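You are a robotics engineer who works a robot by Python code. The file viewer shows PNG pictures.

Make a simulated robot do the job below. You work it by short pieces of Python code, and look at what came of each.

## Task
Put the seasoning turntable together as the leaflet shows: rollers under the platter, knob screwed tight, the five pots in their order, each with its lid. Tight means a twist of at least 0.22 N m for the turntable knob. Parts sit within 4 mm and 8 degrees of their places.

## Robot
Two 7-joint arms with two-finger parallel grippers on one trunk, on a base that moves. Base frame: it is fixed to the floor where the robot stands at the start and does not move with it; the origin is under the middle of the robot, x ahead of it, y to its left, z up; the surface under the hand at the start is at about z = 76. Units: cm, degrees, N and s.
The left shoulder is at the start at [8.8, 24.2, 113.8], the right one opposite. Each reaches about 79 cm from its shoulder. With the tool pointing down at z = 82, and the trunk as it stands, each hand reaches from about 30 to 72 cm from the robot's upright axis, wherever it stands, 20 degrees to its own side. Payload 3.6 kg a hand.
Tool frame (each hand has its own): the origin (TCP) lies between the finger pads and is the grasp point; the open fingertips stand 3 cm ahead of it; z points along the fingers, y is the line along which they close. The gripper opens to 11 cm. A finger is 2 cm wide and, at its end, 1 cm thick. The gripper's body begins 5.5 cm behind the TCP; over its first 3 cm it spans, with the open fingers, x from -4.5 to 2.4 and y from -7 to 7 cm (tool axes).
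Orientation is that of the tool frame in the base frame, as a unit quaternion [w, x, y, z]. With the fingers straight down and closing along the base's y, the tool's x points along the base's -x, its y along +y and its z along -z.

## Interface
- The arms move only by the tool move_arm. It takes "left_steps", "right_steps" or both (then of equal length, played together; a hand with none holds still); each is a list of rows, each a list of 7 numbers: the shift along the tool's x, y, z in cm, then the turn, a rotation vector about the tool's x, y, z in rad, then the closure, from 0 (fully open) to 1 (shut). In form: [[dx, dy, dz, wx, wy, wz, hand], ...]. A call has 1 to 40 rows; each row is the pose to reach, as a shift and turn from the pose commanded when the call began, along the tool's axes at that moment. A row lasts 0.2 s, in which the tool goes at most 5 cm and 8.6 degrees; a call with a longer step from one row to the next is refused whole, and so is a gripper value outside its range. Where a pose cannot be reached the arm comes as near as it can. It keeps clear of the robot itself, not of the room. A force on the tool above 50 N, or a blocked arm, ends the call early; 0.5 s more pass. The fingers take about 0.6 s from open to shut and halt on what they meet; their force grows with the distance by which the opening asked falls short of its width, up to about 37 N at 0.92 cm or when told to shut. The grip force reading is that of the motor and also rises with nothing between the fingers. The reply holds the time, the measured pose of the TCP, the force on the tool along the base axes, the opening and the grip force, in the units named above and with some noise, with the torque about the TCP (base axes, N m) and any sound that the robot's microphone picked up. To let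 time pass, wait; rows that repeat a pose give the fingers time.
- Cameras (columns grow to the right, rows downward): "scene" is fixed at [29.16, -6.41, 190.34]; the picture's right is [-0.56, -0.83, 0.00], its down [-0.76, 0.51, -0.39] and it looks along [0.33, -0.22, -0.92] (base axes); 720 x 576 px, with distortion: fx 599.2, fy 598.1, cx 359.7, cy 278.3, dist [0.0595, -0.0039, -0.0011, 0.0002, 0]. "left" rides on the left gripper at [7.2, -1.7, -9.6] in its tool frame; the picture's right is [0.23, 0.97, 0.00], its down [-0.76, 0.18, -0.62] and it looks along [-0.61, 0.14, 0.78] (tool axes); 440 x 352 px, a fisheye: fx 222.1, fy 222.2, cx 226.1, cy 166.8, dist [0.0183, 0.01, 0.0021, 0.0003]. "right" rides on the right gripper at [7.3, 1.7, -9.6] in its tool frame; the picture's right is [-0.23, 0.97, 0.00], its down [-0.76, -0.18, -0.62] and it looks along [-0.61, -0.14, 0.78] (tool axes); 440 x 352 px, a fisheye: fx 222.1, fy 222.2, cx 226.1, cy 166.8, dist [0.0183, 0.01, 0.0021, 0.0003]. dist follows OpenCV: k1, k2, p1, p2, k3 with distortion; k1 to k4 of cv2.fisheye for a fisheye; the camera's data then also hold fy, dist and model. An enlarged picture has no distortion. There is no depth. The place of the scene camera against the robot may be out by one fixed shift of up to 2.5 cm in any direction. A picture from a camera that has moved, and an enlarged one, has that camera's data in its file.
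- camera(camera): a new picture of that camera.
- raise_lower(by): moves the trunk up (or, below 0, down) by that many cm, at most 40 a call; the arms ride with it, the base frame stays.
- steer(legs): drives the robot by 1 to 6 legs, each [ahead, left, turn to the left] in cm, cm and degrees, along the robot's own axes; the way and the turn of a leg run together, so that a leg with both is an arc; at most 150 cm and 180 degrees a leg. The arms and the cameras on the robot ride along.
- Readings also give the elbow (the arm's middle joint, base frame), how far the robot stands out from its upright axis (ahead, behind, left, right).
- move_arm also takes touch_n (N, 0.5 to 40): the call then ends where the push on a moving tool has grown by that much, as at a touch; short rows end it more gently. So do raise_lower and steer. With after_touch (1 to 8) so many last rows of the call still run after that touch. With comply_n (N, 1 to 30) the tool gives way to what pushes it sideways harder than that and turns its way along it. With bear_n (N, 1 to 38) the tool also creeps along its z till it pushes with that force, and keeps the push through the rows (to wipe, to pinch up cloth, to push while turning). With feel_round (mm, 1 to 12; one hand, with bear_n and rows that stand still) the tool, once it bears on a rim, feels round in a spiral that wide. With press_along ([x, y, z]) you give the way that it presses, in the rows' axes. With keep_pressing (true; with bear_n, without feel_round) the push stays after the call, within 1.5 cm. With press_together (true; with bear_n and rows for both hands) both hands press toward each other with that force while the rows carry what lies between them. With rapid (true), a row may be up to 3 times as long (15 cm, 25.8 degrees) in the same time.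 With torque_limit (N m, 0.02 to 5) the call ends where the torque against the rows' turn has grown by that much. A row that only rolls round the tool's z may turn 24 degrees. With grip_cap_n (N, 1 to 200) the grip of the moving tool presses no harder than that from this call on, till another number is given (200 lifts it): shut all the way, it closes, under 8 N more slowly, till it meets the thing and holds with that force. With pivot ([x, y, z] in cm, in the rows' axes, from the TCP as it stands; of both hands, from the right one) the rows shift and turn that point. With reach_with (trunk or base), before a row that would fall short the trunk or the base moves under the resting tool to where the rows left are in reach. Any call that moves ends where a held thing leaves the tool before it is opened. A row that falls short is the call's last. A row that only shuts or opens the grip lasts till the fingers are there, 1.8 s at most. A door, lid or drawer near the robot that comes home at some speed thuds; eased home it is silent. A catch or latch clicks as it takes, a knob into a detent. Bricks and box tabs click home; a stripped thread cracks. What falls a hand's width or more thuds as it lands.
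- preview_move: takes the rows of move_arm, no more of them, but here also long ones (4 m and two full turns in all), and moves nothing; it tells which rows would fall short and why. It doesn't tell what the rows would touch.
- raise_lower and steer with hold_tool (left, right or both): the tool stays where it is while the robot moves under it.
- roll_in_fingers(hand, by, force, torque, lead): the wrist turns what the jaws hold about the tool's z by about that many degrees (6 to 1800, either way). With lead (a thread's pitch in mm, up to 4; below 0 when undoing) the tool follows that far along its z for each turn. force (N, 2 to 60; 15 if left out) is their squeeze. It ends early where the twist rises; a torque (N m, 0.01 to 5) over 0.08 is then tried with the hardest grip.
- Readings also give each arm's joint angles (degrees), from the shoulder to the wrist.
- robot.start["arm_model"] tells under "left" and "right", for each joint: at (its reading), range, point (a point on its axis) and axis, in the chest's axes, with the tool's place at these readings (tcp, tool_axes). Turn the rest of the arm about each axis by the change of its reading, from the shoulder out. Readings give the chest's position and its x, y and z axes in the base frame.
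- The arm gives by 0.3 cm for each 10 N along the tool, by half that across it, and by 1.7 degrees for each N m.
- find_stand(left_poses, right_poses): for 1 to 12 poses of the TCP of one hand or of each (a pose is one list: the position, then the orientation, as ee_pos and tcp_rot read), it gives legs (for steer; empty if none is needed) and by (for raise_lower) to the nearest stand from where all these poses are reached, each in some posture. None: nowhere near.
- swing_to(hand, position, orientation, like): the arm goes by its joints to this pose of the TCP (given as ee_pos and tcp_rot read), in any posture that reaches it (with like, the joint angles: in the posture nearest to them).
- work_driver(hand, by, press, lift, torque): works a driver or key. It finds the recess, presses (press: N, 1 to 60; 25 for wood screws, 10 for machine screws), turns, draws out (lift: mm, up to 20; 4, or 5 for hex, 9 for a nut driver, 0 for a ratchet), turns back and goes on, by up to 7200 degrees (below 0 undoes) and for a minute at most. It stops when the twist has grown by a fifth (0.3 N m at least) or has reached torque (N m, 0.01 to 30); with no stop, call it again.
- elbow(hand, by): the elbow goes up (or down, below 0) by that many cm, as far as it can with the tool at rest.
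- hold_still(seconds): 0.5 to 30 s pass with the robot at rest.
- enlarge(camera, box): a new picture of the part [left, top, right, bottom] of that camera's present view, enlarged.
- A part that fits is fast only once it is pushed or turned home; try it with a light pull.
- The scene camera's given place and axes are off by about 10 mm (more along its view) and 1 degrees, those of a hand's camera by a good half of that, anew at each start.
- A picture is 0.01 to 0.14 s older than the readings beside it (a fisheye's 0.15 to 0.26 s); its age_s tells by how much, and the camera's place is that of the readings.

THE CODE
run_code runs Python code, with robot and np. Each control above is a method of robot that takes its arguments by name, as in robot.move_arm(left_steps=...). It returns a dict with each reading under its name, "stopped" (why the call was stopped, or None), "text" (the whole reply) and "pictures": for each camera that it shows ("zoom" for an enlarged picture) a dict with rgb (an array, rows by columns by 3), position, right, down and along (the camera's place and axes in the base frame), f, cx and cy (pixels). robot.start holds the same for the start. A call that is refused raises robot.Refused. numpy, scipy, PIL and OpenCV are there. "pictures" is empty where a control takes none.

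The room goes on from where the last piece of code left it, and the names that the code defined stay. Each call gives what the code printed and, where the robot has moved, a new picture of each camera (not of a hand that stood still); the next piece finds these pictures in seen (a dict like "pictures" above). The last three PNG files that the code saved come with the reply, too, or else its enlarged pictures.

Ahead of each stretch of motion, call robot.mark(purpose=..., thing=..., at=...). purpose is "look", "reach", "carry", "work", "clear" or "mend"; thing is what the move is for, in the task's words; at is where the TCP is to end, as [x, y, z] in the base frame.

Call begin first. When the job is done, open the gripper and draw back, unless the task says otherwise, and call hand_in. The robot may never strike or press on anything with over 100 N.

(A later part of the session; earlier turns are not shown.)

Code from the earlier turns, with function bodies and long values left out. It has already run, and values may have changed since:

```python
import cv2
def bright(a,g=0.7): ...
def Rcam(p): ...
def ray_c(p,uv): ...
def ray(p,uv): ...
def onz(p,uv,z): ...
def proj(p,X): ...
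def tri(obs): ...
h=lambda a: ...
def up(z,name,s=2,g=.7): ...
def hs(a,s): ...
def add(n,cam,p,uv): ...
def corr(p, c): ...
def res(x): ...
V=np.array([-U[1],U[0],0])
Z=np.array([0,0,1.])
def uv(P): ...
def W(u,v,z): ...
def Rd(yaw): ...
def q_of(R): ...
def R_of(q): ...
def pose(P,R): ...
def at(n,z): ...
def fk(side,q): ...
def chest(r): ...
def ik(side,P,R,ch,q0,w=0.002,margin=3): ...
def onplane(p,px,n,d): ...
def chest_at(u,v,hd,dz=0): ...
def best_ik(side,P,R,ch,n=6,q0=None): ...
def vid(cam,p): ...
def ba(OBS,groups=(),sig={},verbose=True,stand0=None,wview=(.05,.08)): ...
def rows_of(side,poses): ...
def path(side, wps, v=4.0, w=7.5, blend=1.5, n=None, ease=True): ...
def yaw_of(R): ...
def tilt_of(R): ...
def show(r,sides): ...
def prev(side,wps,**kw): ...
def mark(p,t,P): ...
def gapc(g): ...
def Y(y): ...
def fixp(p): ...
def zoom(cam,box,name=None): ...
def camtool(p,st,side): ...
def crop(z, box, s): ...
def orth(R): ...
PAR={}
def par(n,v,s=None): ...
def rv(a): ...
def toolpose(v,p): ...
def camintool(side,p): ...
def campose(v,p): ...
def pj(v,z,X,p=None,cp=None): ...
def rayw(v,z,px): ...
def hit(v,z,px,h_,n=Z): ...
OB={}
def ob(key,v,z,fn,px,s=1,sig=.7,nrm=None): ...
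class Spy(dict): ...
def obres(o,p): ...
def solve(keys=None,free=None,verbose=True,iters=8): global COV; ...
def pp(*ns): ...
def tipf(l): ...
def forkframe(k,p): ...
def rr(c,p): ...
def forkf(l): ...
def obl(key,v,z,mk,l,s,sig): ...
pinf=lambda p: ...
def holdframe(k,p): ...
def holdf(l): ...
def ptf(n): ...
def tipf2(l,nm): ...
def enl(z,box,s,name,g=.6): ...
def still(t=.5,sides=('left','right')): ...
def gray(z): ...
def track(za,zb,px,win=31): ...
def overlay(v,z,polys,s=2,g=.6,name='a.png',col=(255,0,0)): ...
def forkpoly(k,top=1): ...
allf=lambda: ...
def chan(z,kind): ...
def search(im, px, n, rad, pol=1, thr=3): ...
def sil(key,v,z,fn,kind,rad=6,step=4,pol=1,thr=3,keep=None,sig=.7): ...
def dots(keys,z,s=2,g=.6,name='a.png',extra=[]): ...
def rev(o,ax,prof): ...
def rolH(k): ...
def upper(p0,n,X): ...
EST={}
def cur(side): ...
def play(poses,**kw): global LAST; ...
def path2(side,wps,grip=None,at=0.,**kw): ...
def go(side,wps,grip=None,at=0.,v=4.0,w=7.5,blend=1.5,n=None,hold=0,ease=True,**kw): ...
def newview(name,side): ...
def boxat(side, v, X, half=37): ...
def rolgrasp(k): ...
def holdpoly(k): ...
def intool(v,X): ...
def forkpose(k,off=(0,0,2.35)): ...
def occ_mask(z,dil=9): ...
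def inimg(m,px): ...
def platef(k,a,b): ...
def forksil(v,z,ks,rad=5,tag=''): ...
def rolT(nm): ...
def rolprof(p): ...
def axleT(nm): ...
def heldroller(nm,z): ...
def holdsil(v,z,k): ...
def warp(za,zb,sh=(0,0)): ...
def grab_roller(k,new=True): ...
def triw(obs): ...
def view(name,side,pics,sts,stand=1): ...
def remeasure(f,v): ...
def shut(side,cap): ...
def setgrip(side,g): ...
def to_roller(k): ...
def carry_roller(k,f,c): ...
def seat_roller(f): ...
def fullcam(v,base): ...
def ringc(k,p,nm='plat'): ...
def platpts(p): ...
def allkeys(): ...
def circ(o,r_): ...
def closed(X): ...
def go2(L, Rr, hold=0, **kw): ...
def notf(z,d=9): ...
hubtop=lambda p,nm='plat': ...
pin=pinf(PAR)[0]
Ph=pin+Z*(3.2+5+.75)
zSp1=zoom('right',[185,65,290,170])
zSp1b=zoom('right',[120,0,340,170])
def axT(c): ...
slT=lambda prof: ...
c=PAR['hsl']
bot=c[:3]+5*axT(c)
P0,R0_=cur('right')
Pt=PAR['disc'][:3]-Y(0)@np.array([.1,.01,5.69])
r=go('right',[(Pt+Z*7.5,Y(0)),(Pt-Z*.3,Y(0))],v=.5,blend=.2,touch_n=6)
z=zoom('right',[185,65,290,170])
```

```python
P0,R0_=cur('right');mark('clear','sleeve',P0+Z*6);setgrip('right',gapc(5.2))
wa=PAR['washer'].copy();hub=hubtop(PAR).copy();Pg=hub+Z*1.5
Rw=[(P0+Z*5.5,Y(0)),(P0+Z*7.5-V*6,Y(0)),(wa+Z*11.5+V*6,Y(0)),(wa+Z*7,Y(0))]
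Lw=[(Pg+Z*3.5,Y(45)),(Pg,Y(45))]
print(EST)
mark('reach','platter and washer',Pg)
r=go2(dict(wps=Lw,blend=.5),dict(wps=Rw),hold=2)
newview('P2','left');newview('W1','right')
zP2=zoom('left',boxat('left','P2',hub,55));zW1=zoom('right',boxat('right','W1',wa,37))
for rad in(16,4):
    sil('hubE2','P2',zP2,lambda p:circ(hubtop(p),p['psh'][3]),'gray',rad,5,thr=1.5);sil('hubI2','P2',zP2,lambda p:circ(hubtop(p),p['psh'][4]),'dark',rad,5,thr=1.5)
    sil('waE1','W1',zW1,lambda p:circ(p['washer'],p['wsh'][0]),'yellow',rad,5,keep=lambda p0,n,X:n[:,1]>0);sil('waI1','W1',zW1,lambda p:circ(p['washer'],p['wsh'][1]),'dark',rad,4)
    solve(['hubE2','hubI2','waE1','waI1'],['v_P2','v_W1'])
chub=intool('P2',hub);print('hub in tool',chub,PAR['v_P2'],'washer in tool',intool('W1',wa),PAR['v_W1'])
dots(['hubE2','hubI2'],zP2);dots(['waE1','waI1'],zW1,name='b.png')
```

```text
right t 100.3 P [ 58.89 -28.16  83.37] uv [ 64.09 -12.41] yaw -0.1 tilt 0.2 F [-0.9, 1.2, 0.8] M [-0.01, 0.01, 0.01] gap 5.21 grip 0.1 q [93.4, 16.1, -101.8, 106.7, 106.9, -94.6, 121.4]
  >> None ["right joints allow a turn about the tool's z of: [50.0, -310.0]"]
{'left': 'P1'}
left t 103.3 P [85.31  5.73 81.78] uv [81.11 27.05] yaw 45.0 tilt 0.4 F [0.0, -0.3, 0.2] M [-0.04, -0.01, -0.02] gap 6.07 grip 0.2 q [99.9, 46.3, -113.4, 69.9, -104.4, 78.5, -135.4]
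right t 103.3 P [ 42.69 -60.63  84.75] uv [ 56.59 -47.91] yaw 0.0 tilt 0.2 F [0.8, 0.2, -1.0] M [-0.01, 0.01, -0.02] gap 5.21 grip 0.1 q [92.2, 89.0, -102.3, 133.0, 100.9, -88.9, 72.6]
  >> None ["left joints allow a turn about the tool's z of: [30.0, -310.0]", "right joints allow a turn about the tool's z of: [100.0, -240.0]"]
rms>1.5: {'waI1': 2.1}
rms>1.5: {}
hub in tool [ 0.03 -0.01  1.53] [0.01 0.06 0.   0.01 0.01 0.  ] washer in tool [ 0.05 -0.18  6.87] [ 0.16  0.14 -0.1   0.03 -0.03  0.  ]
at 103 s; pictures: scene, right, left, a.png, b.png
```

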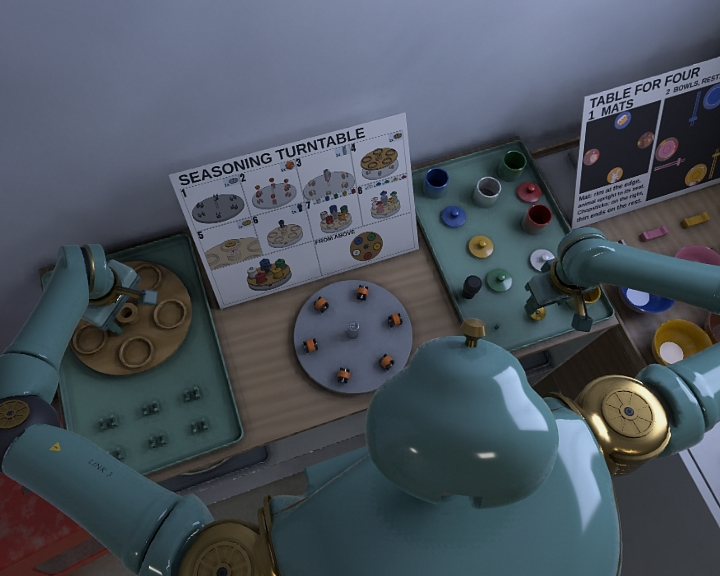

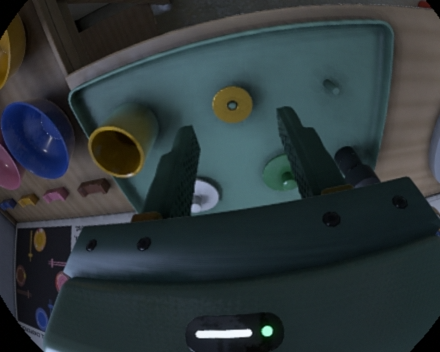

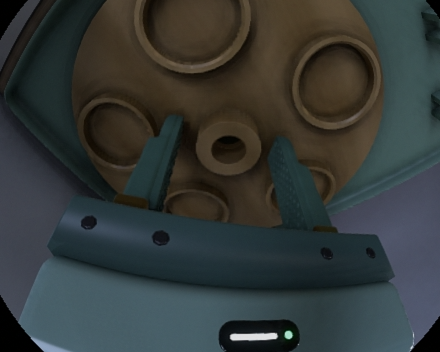

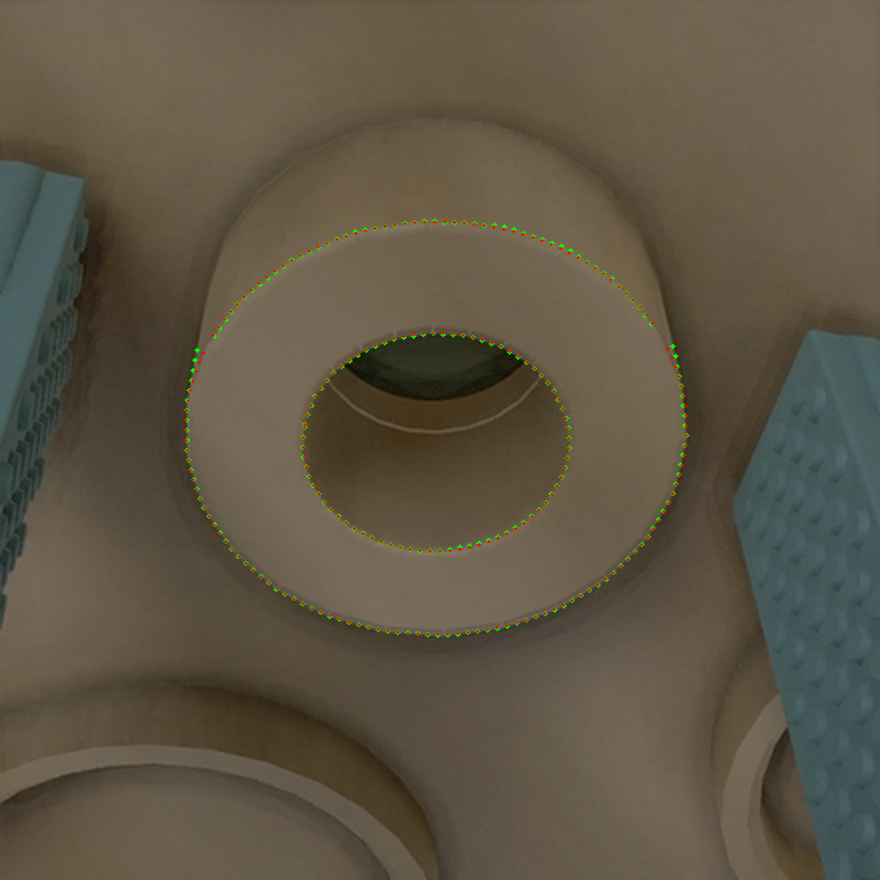

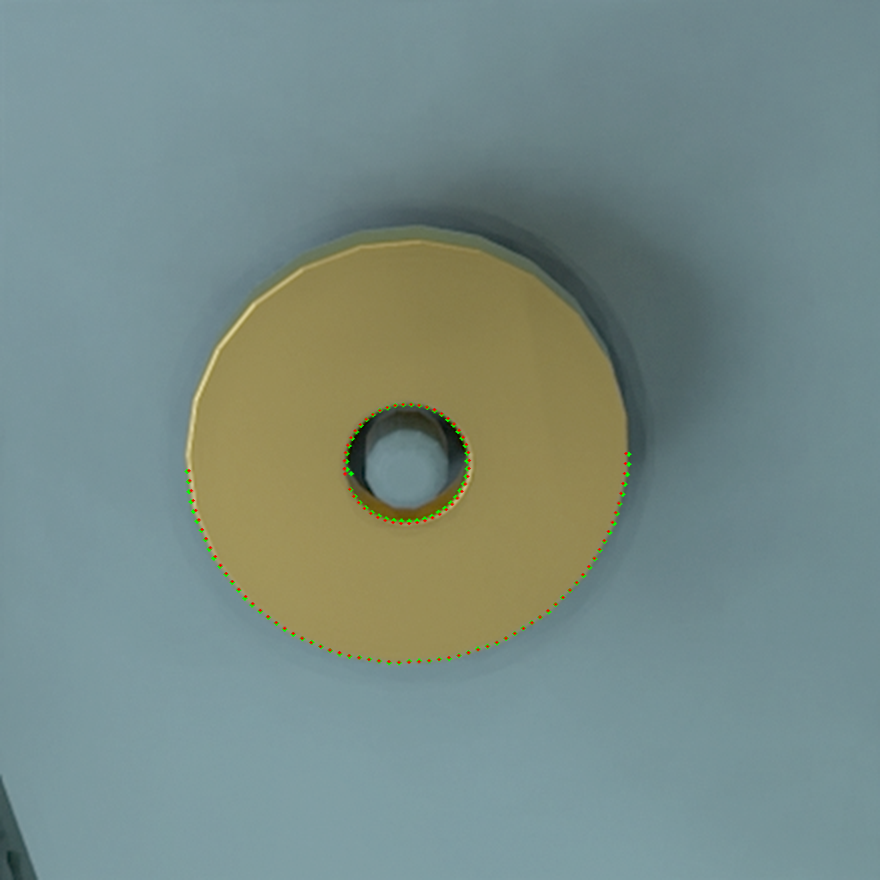

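```python
P_,R_=toolpose('P2',PAR);ex=R_[:,0].copy();ex[2]=0;ex/=np.linalg.norm(ex)
for px in [(435,433),(435,399)]:
    print('bore depth',hub[2]-hit('P2',zP2,hs(px,2),hub@ex-1.06,ex)[2])
zS_pre=zoom('scene',[288,275,418,400])
r=shut('left',30);assert 3.6<r['left_finger_gap']<4.1
P0,R0_=cur('left');pin=pinf(PAR)[0];Ph=np.r_[pin[:2],90.8]
mark('carry','platter',np.r_[pin[:2],83.9])
Lw=[(P0+Z*3.5,Y(45)),(W(77,26,89),Y(45)),(W(66.5,20,91.3),Y(45)),(W(64.3,-5,91.3),Y(45)),(Ph,Y(45))]
r=go('left',Lw,v=2.8,blend=1.8,hold=3)
newview('P3','left');zP3=zoom('left',[175,85,285,195]);up(zP3,'a.png',2,.6)
zS3=zoom('scene',[280,255,430,400]);up(zS3,'b.png',1.6,.6)
zz=zoom('scene',[55,250,205,385]);up(zz,'c.png',1,.6)
```

```text
bore depth 1.7779118650355912
bore depth 2.3444253146851253
left t 104.9 P [85.33  5.78 81.75] uv [81.11 27.11] yaw 45.0 tilt 0.3 F [-0.5, -0.3, 0.6] M [0.09, 0.08, -0.01] gap 3.66 grip 29.3 q [99.8, 46.2, -113.4, 69.7, -104.3, 78.6, -135.5]
  >> None ["left joints allow a turn about the tool's z of: [30.0, -310.0]"]
left t 109.8 P [ 58.89 -28.21  90.68] uv [ 64.1  -12.45] yaw 45.0 tilt 0.3 F [-0.5, 0.0, -2.7] M [0.0, 0.0, 0.03] gap 3.66 grip 29.0 q [106.5, 9.1, -101.9, 103.8, -115.3, 93.4, -69.3]
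  >> None ["left joints allow a turn about the tool's z of: [100.0, -270.0]"]
at 110 s; pictures: scene, left, a.png, b.png, c.png
```

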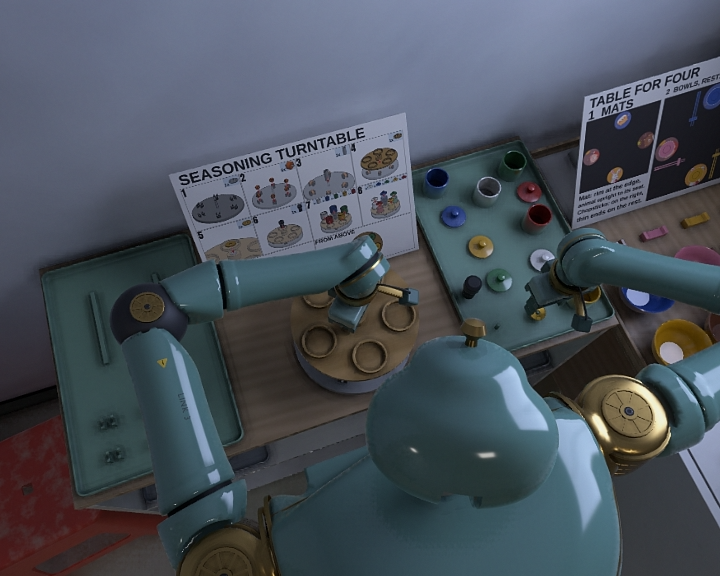

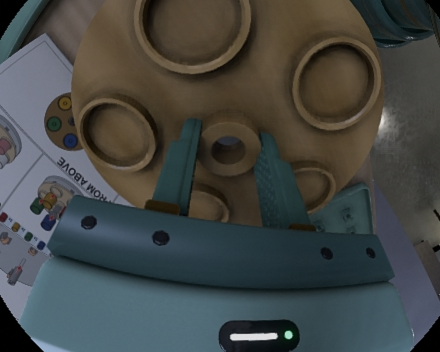

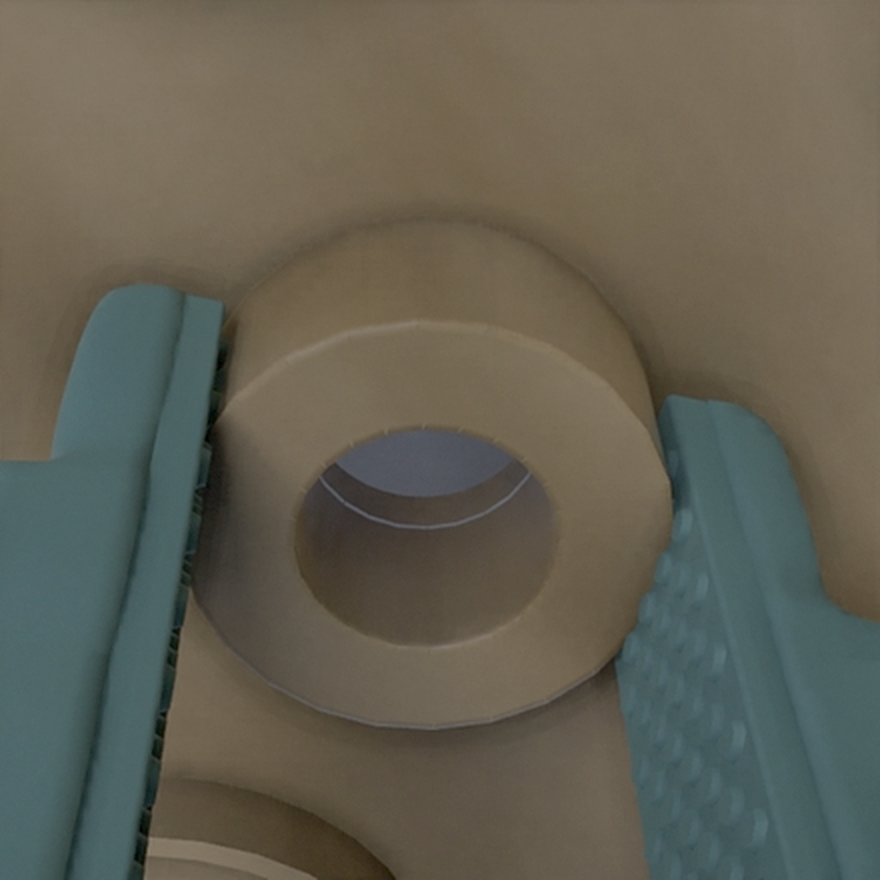

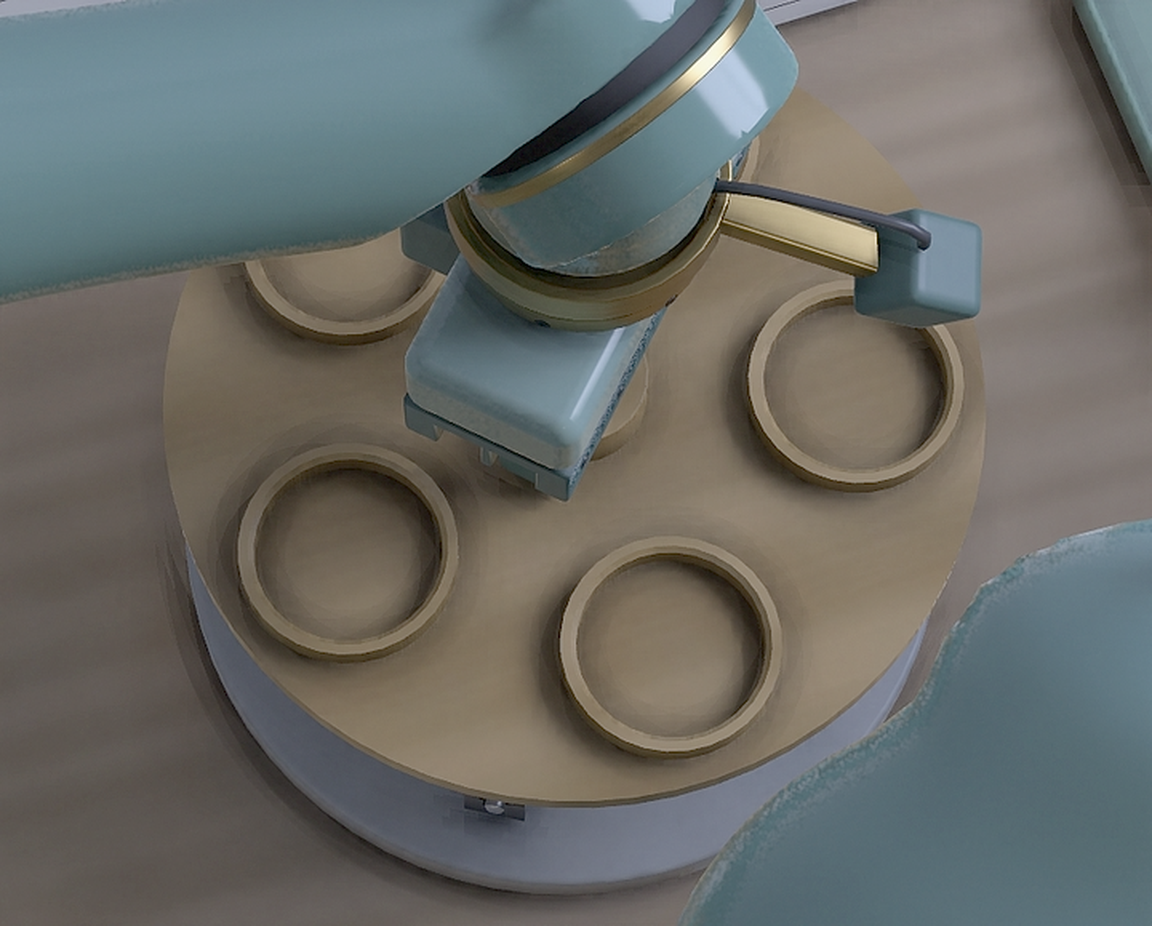

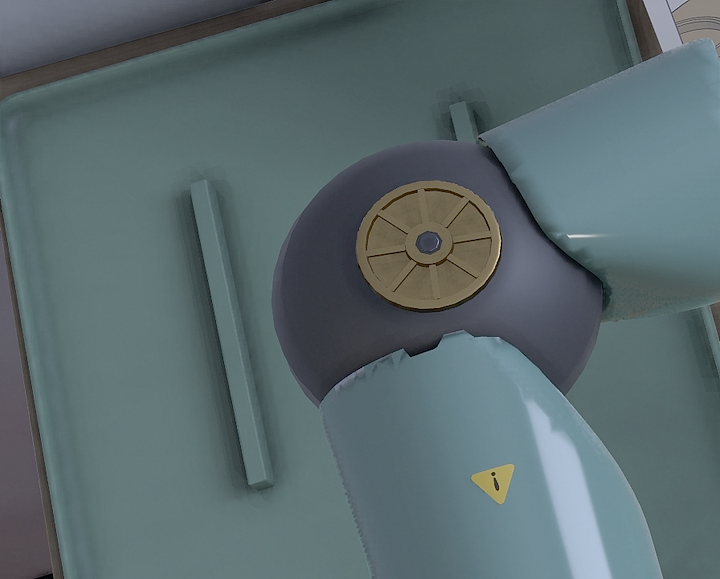

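```python
def teal(z,d=7):
    a=cv2.GaussianBlur(z['rgb'],(0,0),1.).astype(int)
    return cv2.dilate(((a[...,1]-a[...,0])>6).astype(np.uint8),np.ones((d,d),np.uint8))>0
def fitplat(nm,z,init,sz=.06,rads=(8,4,2),occ=None):
    PAR.pop(nm,None);par(nm,init,[1,1,sz,20]);tm=teal(z) if occ is None else occ;ks=[]
    for rad in rads:
        ks=[]
        for k in range(5):
            if sil('%srg%d'%(nm,k),'S',z,lambda p,k=k:circ(ringc(k,p,nm),p['ring'][0]),'gray',rad,5,thr=1.5,keep=lambda p0,n,X:~inimg(tm,p0)): ks.append('%srg%d'%(nm,k))
        if sil(nm+'rim','S',z,lambda p:circ(p[nm][:3],p['psh'][5]),'orange',rad+1,8,keep=lambda p0,n,X:(n[:,1]<.3)&~inimg(tm,p0)): ks.append(nm+'rim')
        solve(ks,[nm],verbose=False)
    pp(nm);print('off pin (uv)',uv(PAR[nm][:3]-PAR['disc'][:3])[:2]);dots(ks,z,1.5,name='b.png')
    for k in ks: OB.pop(k)
P0,R0_=cur('left')
fitplat('platA',zS3,np.r_[P0[:2],P0[2]-3.28,165.86])
d=PAR['disc'][:3]-PAR['platA'][:3];d[2]=0;print(d)
assert np.linalg.norm(d)<.5
Pt=P0+d;Pt[2]=87.0
r=go('left',[(Pt+Z*2.4,Y(45)),(Pt,Y(45))],v=1.2,blend=.3,hold=2)
newview('P4','left');zP4=zoom('left',[192,108,266,182])
overlay('P4',zP4,[closed(circ(pinf(PAR)[0],.31))],2.2)
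zS4=zoom('scene',[280,255,430,400]);P0,R0_=cur('left');fitplat('platB',zS4,np.r_[P0[:2],P0[2]-3.28,PAR['platA'][3]])
```

```text
platA [58.953, -28.288, 87.428, 165.755] +- [0.01, 0.01, 0.04, 0.04]
off pin (uv) [ 0.11 -0.21]
[-0.06  0.24  0.  ]
left t 111.3 P [ 59.02 -27.97  87.12] uv [ 64.16 -12.19] yaw 45.1 tilt 0.3 F [0.0, 0.2, -3.1] M [-0.04, -0.01, 0.01] gap 3.66 grip 29.5 q [102.7, 9.1, -104.9, 103.4, -118.8, 89.8, -67.4]
  >> None ["left joints allow a turn about the tool's z of: [110.0, -270.0]"]
platB [59.105, -27.918, 83.771, 165.746] +- [0.01, 0.01, 0.04, 0.04]
off pin (uv) [0.17 0.18]
at 111 s; pictures: scene, left, a.png, b.png
```

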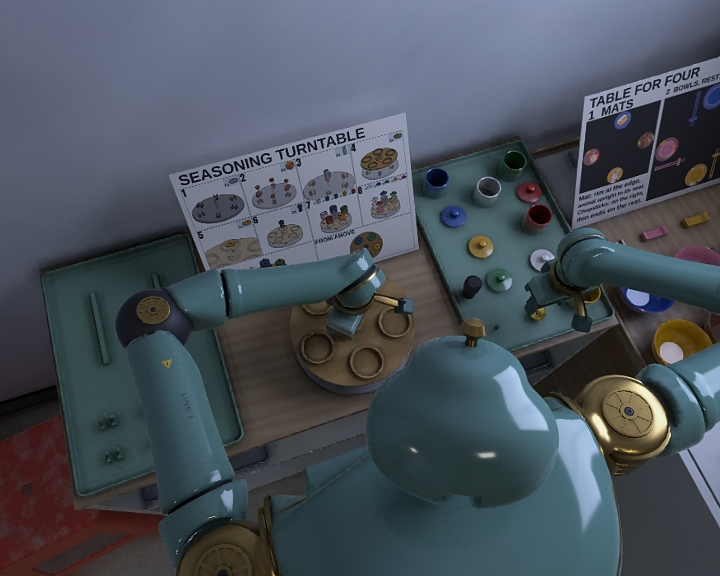

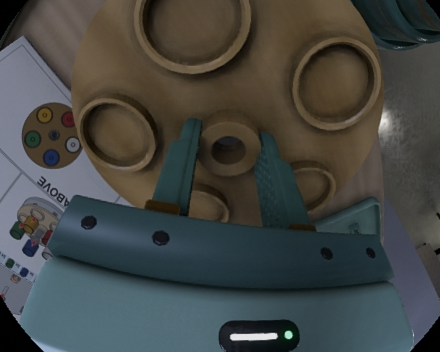

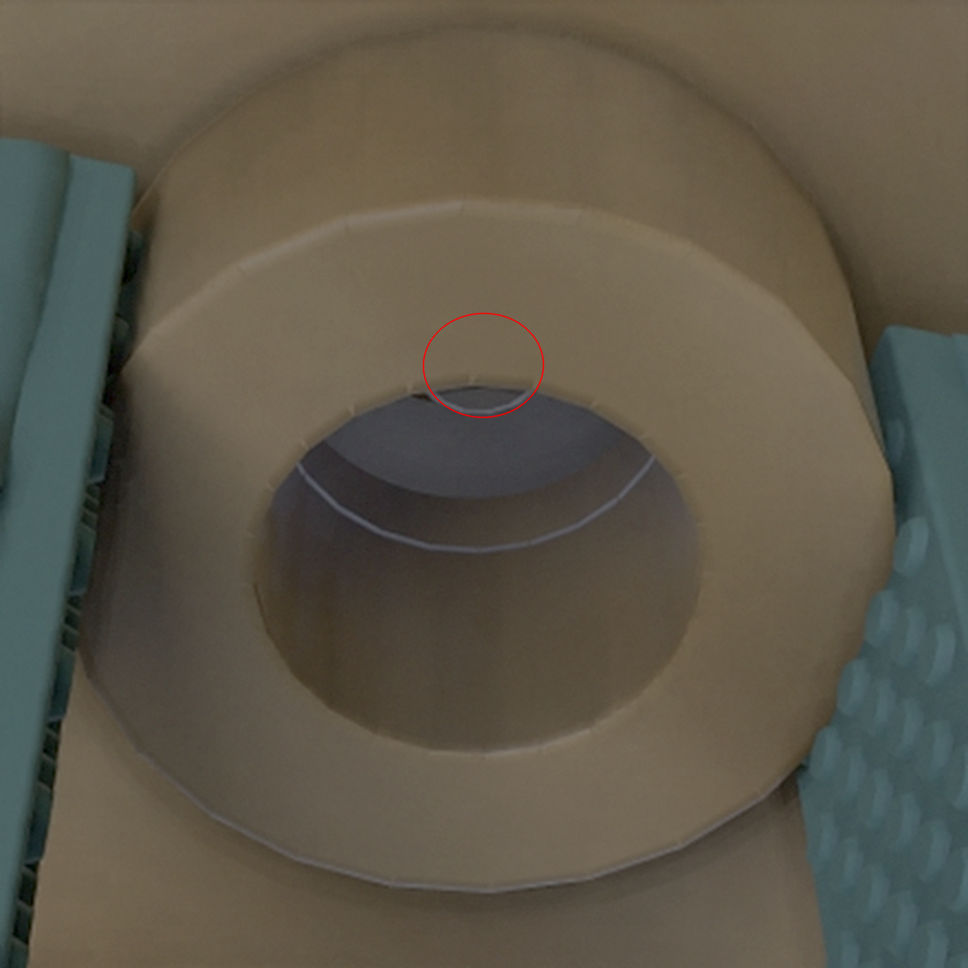

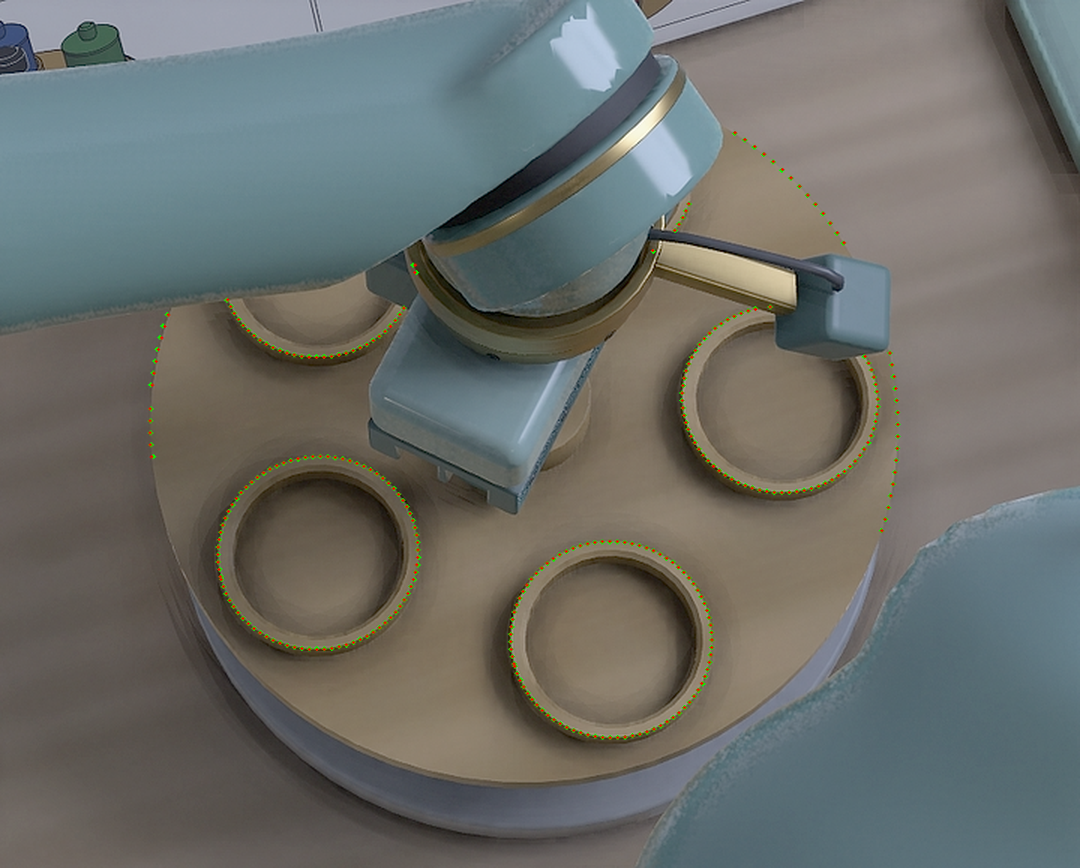

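```python
P0,R0_=cur('left');Pa=P0+np.array([-.19,-.11,0]);Pt=Pa.copy();Pt[2]=79.95+3.88
mark('carry','platter',Pt)
p=[(Pa,R0_,1.),(Pa-Z*.15,R0_,1.)]+[(Pa-Z*.15+(Pt-Z*.25-Pa)*s,R0_,1.) for s in np.linspace(0,1,9)[1:]]
r=play({'left':p},touch_n=5)
print('dz',cur('left')[0][2]-Pt[2]);zP5=zoom('left',[192,108,266,182]);up(zP5,'a.png',2,.6)
```

```text
left t 113.9 P [ 58.74 -28.05  84.04] uv [ 63.91 -12.34] yaw 45.1 tilt 0.3 F [0.5, 0.6, -1.1] M [0.0, 0.0, 0.0] gap 3.66 grip 29.5 q [99.5, 8.1, -107.2, 101.7, -121.1, 87.2, -66.0]
  >> stopped in row 10 (left hand): the force on the tool changed by as much as was asked; the commanded pose now lies on the row's line, as far along as the tool got ["left joints allow a turn about the tool's z of: [110.0, -260.0]", "stopped in row 10 (left hand): the force on the tool changed by as much as was asked; the commanded pose now lies on the row's line, as far along as the tool got"]
dz 0.21000000000000796
at 114 s; pictures: scene, left, a.png
```

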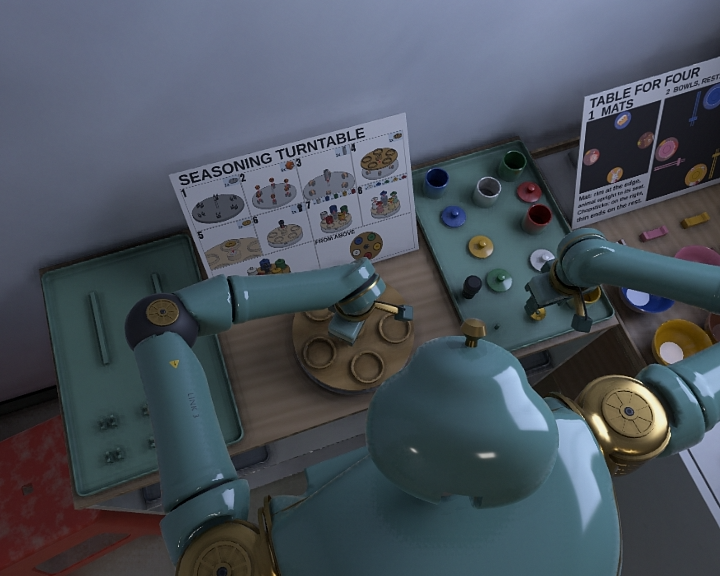

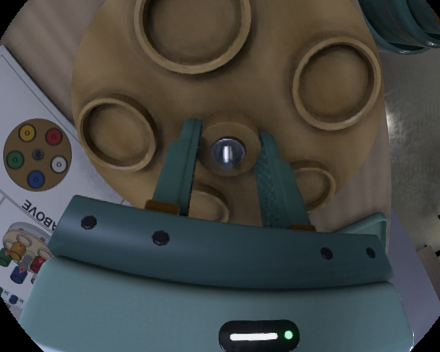

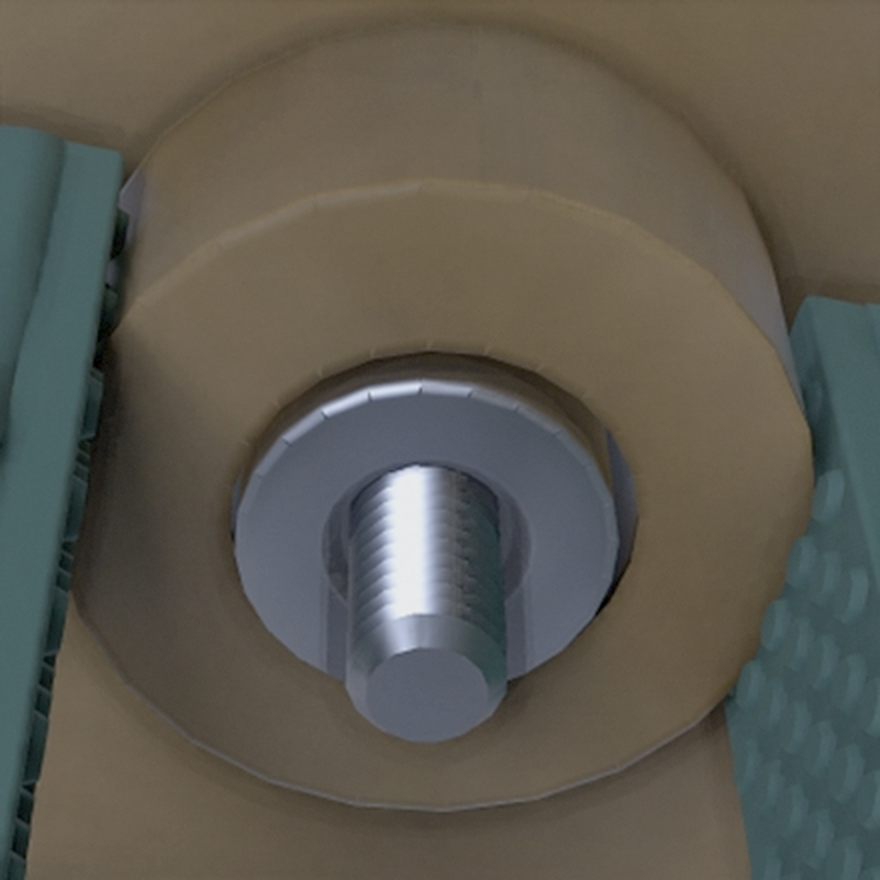

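```python
solve(allkeys());pp('washer','wsh','right','v_W1','v_Sl1','v_Sl2','disc','knob')
P0,R0_=cur('left');mark('clear','platter',W(59,12,93));setgrip('left',gapc(6))
wa=PAR['washer'].copy();Pg=wa+Z*2.45
Lw=[(P0+Z*5,Y(45)),(P0+Z*8+V*6,Y(32)),(W(59,12,93),Y(-10))]
prev('left',Lw)
mark('reach','washer',Pg)
r=go2(dict(wps=Lw),dict(wps=[(Pg+Z*2.2,Y(0)),(Pg,Y(0))],blend=.4),hold=2)
newview('W2','right');newview('Lp','left');zW2=zoom('right',boxat('right','W2',wa,45))
for rad in(16,4):
    sil('waE2','W2',zW2,lambda p:circ(p['washer'],p['wsh'][0]),'yellow',rad,5,keep=lambda p0,n,X:n[:,1]>0);sil('waI2','W2',zW2,lambda p:circ(p['washer'],p['wsh'][1]),'dark',rad,4,keep=lambda p0,n,X:n[:,1]<0)
    solve(['waE2','waI2'],['v_W2'])
cw=intool('W2',wa);print('washer in tool',cw,PAR['v_W2']);dots(['waE2','waI2'],zW2)
zS5=zoom('scene',[280,255,430,400]);fitplat('platC',zS5,np.r_[PAR['disc'][:2],80.7,PAR['platB'][3]],.1)
```

```text
rms>1.5: {'pot_rR0328': 2.0, 'lid_bR0328': 1.6, 'knobL0400': 1.6, 'knobR1832n': 2.0, 'fsC1C1': 1.9, 'fsA1A1': 2.1, 'plL2': 1.6, 'fsSp1B1': 1.6}
washer [42.729, -60.78, 77.842] +- [0.04, 0.05, 0.09]
wsh [1.575, 0.442, 0.25] +- [0.01, 0.0, 1000.0]
right [-0.67, 0.305, 0.36, -0.263, 0.01, -0.404] +- [0.02, 0.03, 0.05, 0.09, 0.08, 0.06]
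v_W1 [0.124, 0.116, -0.073, 0.027, -0.027, 0.0] +- [0.04, 0.04, 0.04, 0.1, 0.1, 0.1]
v_Sl1 [0.058, 0.093, 0.028, -0.003, 0.019, -0.037] +- [0.03, 0.03, 0.04, 0.09, 0.09, 0.09]
v_Sl2 [-0.092, 0.001, -0.084, -0.007, 0.012, -0.0] +- [0.04, 0.03, 0.04, 0.1, 0.1, 0.1]
disc [58.888, -28.065, 77.623, 14.17, 8.491] +- [0.02, 0.02, 0.05, 0.04, 0.01]
knob [53.795, -52.438, 82.052] +- [0.05, 0.04, 0.08]
left t 115.0 P [ 58.73 -28.05  84.05] uv [ 63.9  -12.34] yaw 45.1 tilt 0.2 F [-0.1, 0.4, 0.0] M [0.04, 0.02, 0.01] gap 5.98 grip 0.0 q [99.5, 8.1, -107.2, 101.7, -121.1, 87.2, -66.1]
  >> None ["left joints allow a turn about the tool's z of: [110.0, -260.0]"]
every row is in reach
left t 117.6 P [60.22 -3.23 93.03] uv [59.09 12.05] yaw -9.9 tilt 0.3 F [-0.5, 0.4, 0.2] M [0.0, -0.02, 0.02] gap 5.98 grip 0.1 q [124.8, 57.0, -119.4, 137.4, -114.0, 88.7, -139.4]
right t 117.6 P [ 42.69 -60.67  80.4 ] uv [ 56.6  -47.95] yaw 0.0 tilt 0.2 F [0.0, 0.3, 0.9] M [-0.02, -0.01, 0.0] gap 5.21 grip 0.0 q [86.3, 85.9, -105.6, 129.3, 91.3, -79.9, 71.0]
  >> None ["left joints allow a turn about the tool's z of: [30.0, -350.0]", "right joints allow a turn about the tool's z of: [100.0, -240.0]"]
rms>1.5: {}
rms>1.5: {}
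washer in tool [-0.11  0.    2.41] [-0.09 -0.08 -0.07 -0.01 -0.03 -0.  ]
platC [58.898, -28.067, 80.813, 165.726] +- [0.02, 0.01, 0.05, 0.05]
off pin (uv) [0.01 0.  ]
at 118 s; pictures: scene, right, left, a.png, b.png
```

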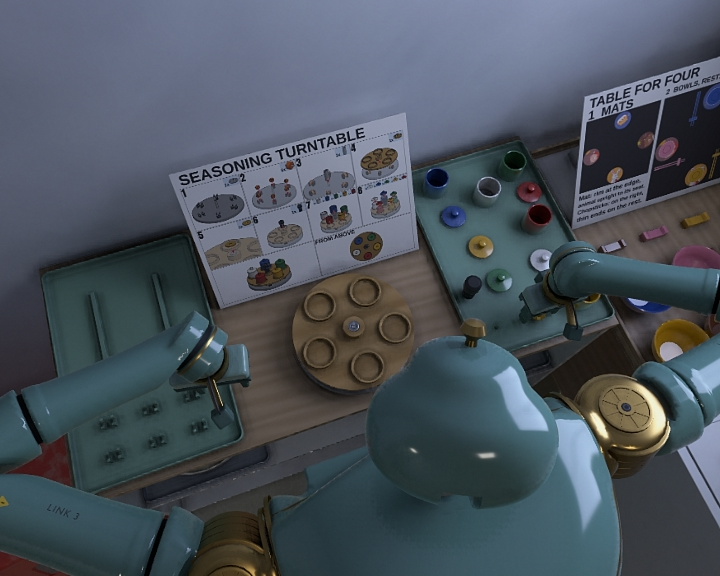

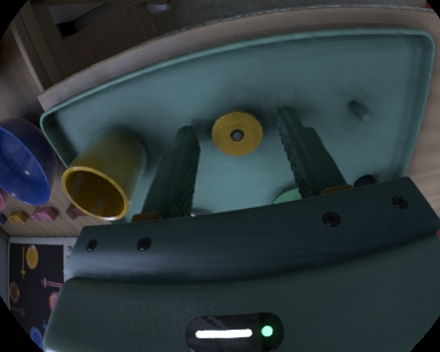

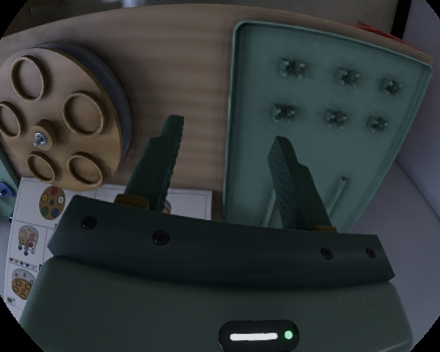

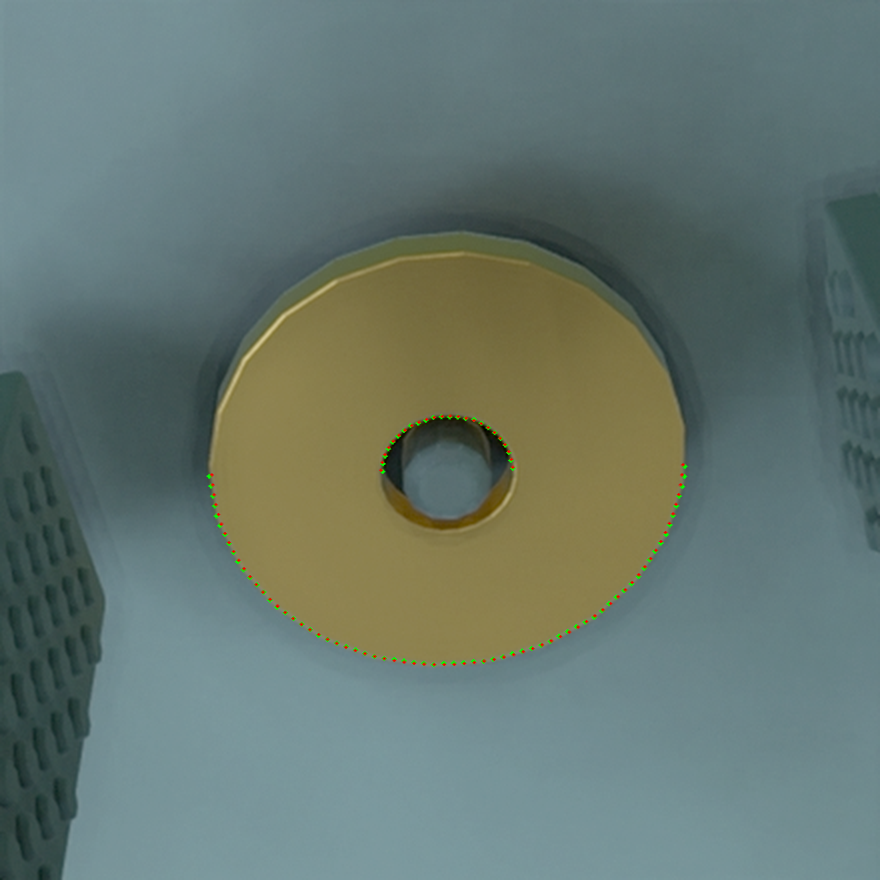

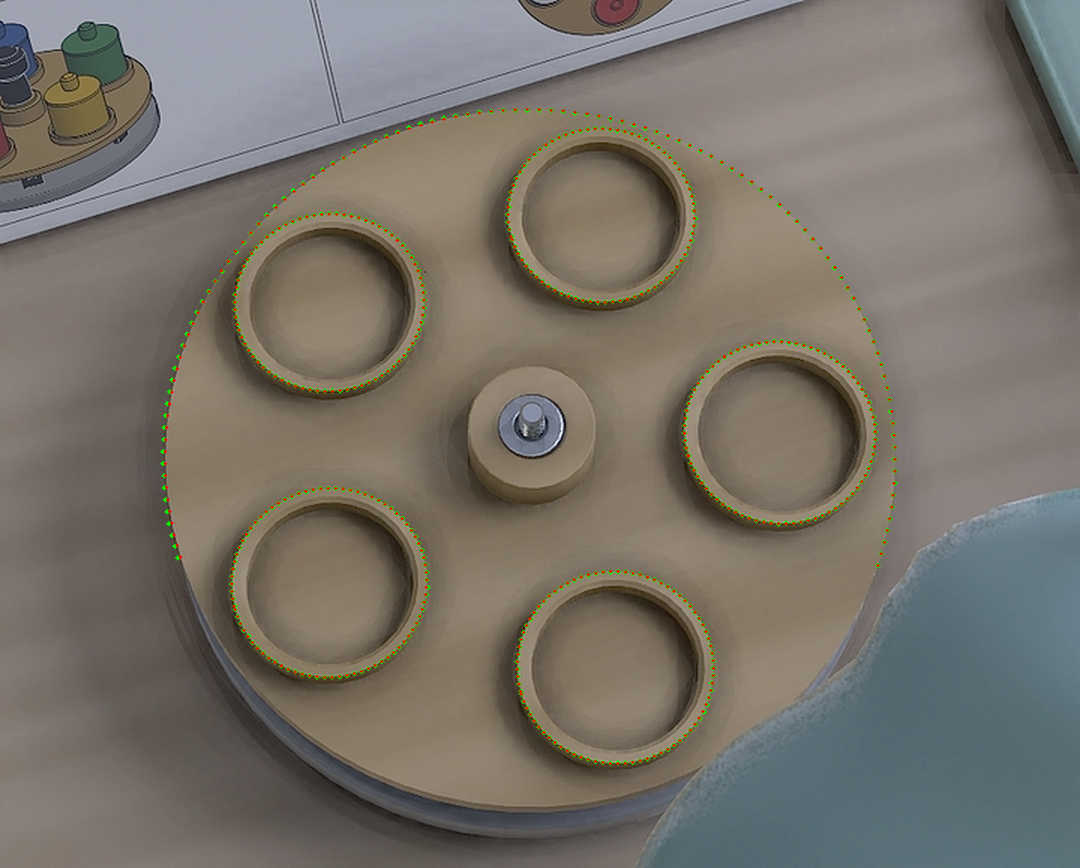

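```python
zLp=zoom('left',[5,103,79,177]);up(zLp,'c.png',2,.6)
r=shut('right',12);assert 2.8<r['right_finger_gap']<3.3
pin=pinf(PAR)[0];P0,R0_=cur('right');Ph=pin+Z*(.55+.3)-Y(0)@np.array([cw[0],0,cw[2]])
mark('carry','washer',Ph-Z*1.5)
go('right',[(P0+Z*4,Y(0)),(P0+(Ph-P0)*[.15,.15,0]+Z*8.5,Y(0)),(Ph+Z*2.5+(P0-Ph)*[.12,.12,0],Y(0)),(Ph+Z*1.5,Y(0)),(Ph,Y(0))],v=3.4,blend=1.,hold=2)
newview('W3','right');zW3=zoom('right',[185,80,290,185])
zLw=zoom('left',[5,103,79,177])
hubC=hubtop(PAR,'platC')
overlay('W3',zW3,[closed(circ(hubC,2)),closed(circ(PAR['disc'][:3]+Z*5,1))],2.2)
overlay('Lp',zLw,[closed(circ(pin,.31))],2,name='b.png')
```

```text
right t 119.8 P [ 42.62 -60.75  80.25] uv [ 56.55 -48.04] yaw 0.0 tilt 0.2 F [-0.1, 0.1, 1.6] M [0.0, 0.02, -0.01] gap 2.93 grip 10.5 q [86.2, 85.9, -105.4, 129.1, 91.6, -80.1, 70.8]
  >> None ["right joints allow a turn about the tool's z of: [100.0, -240.0]"]
right t 123.3 P [ 58.83 -28.27  87.33] uv [ 64.06 -12.53] yaw -0.1 tilt 0.1 F [0.0, 0.5, 0.3] M [0.01, 0.0, 0.01] gap 2.93 grip 10.8 q [98.0, 16.9, -100.2, 108.9, 112.8, -96.5, 122.5]
  >> None ["right joints allow a turn about the tool's z of: [90.0, -320.0]"]
at 123 s; pictures: scene, right, c.png, a.png, b.png
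```

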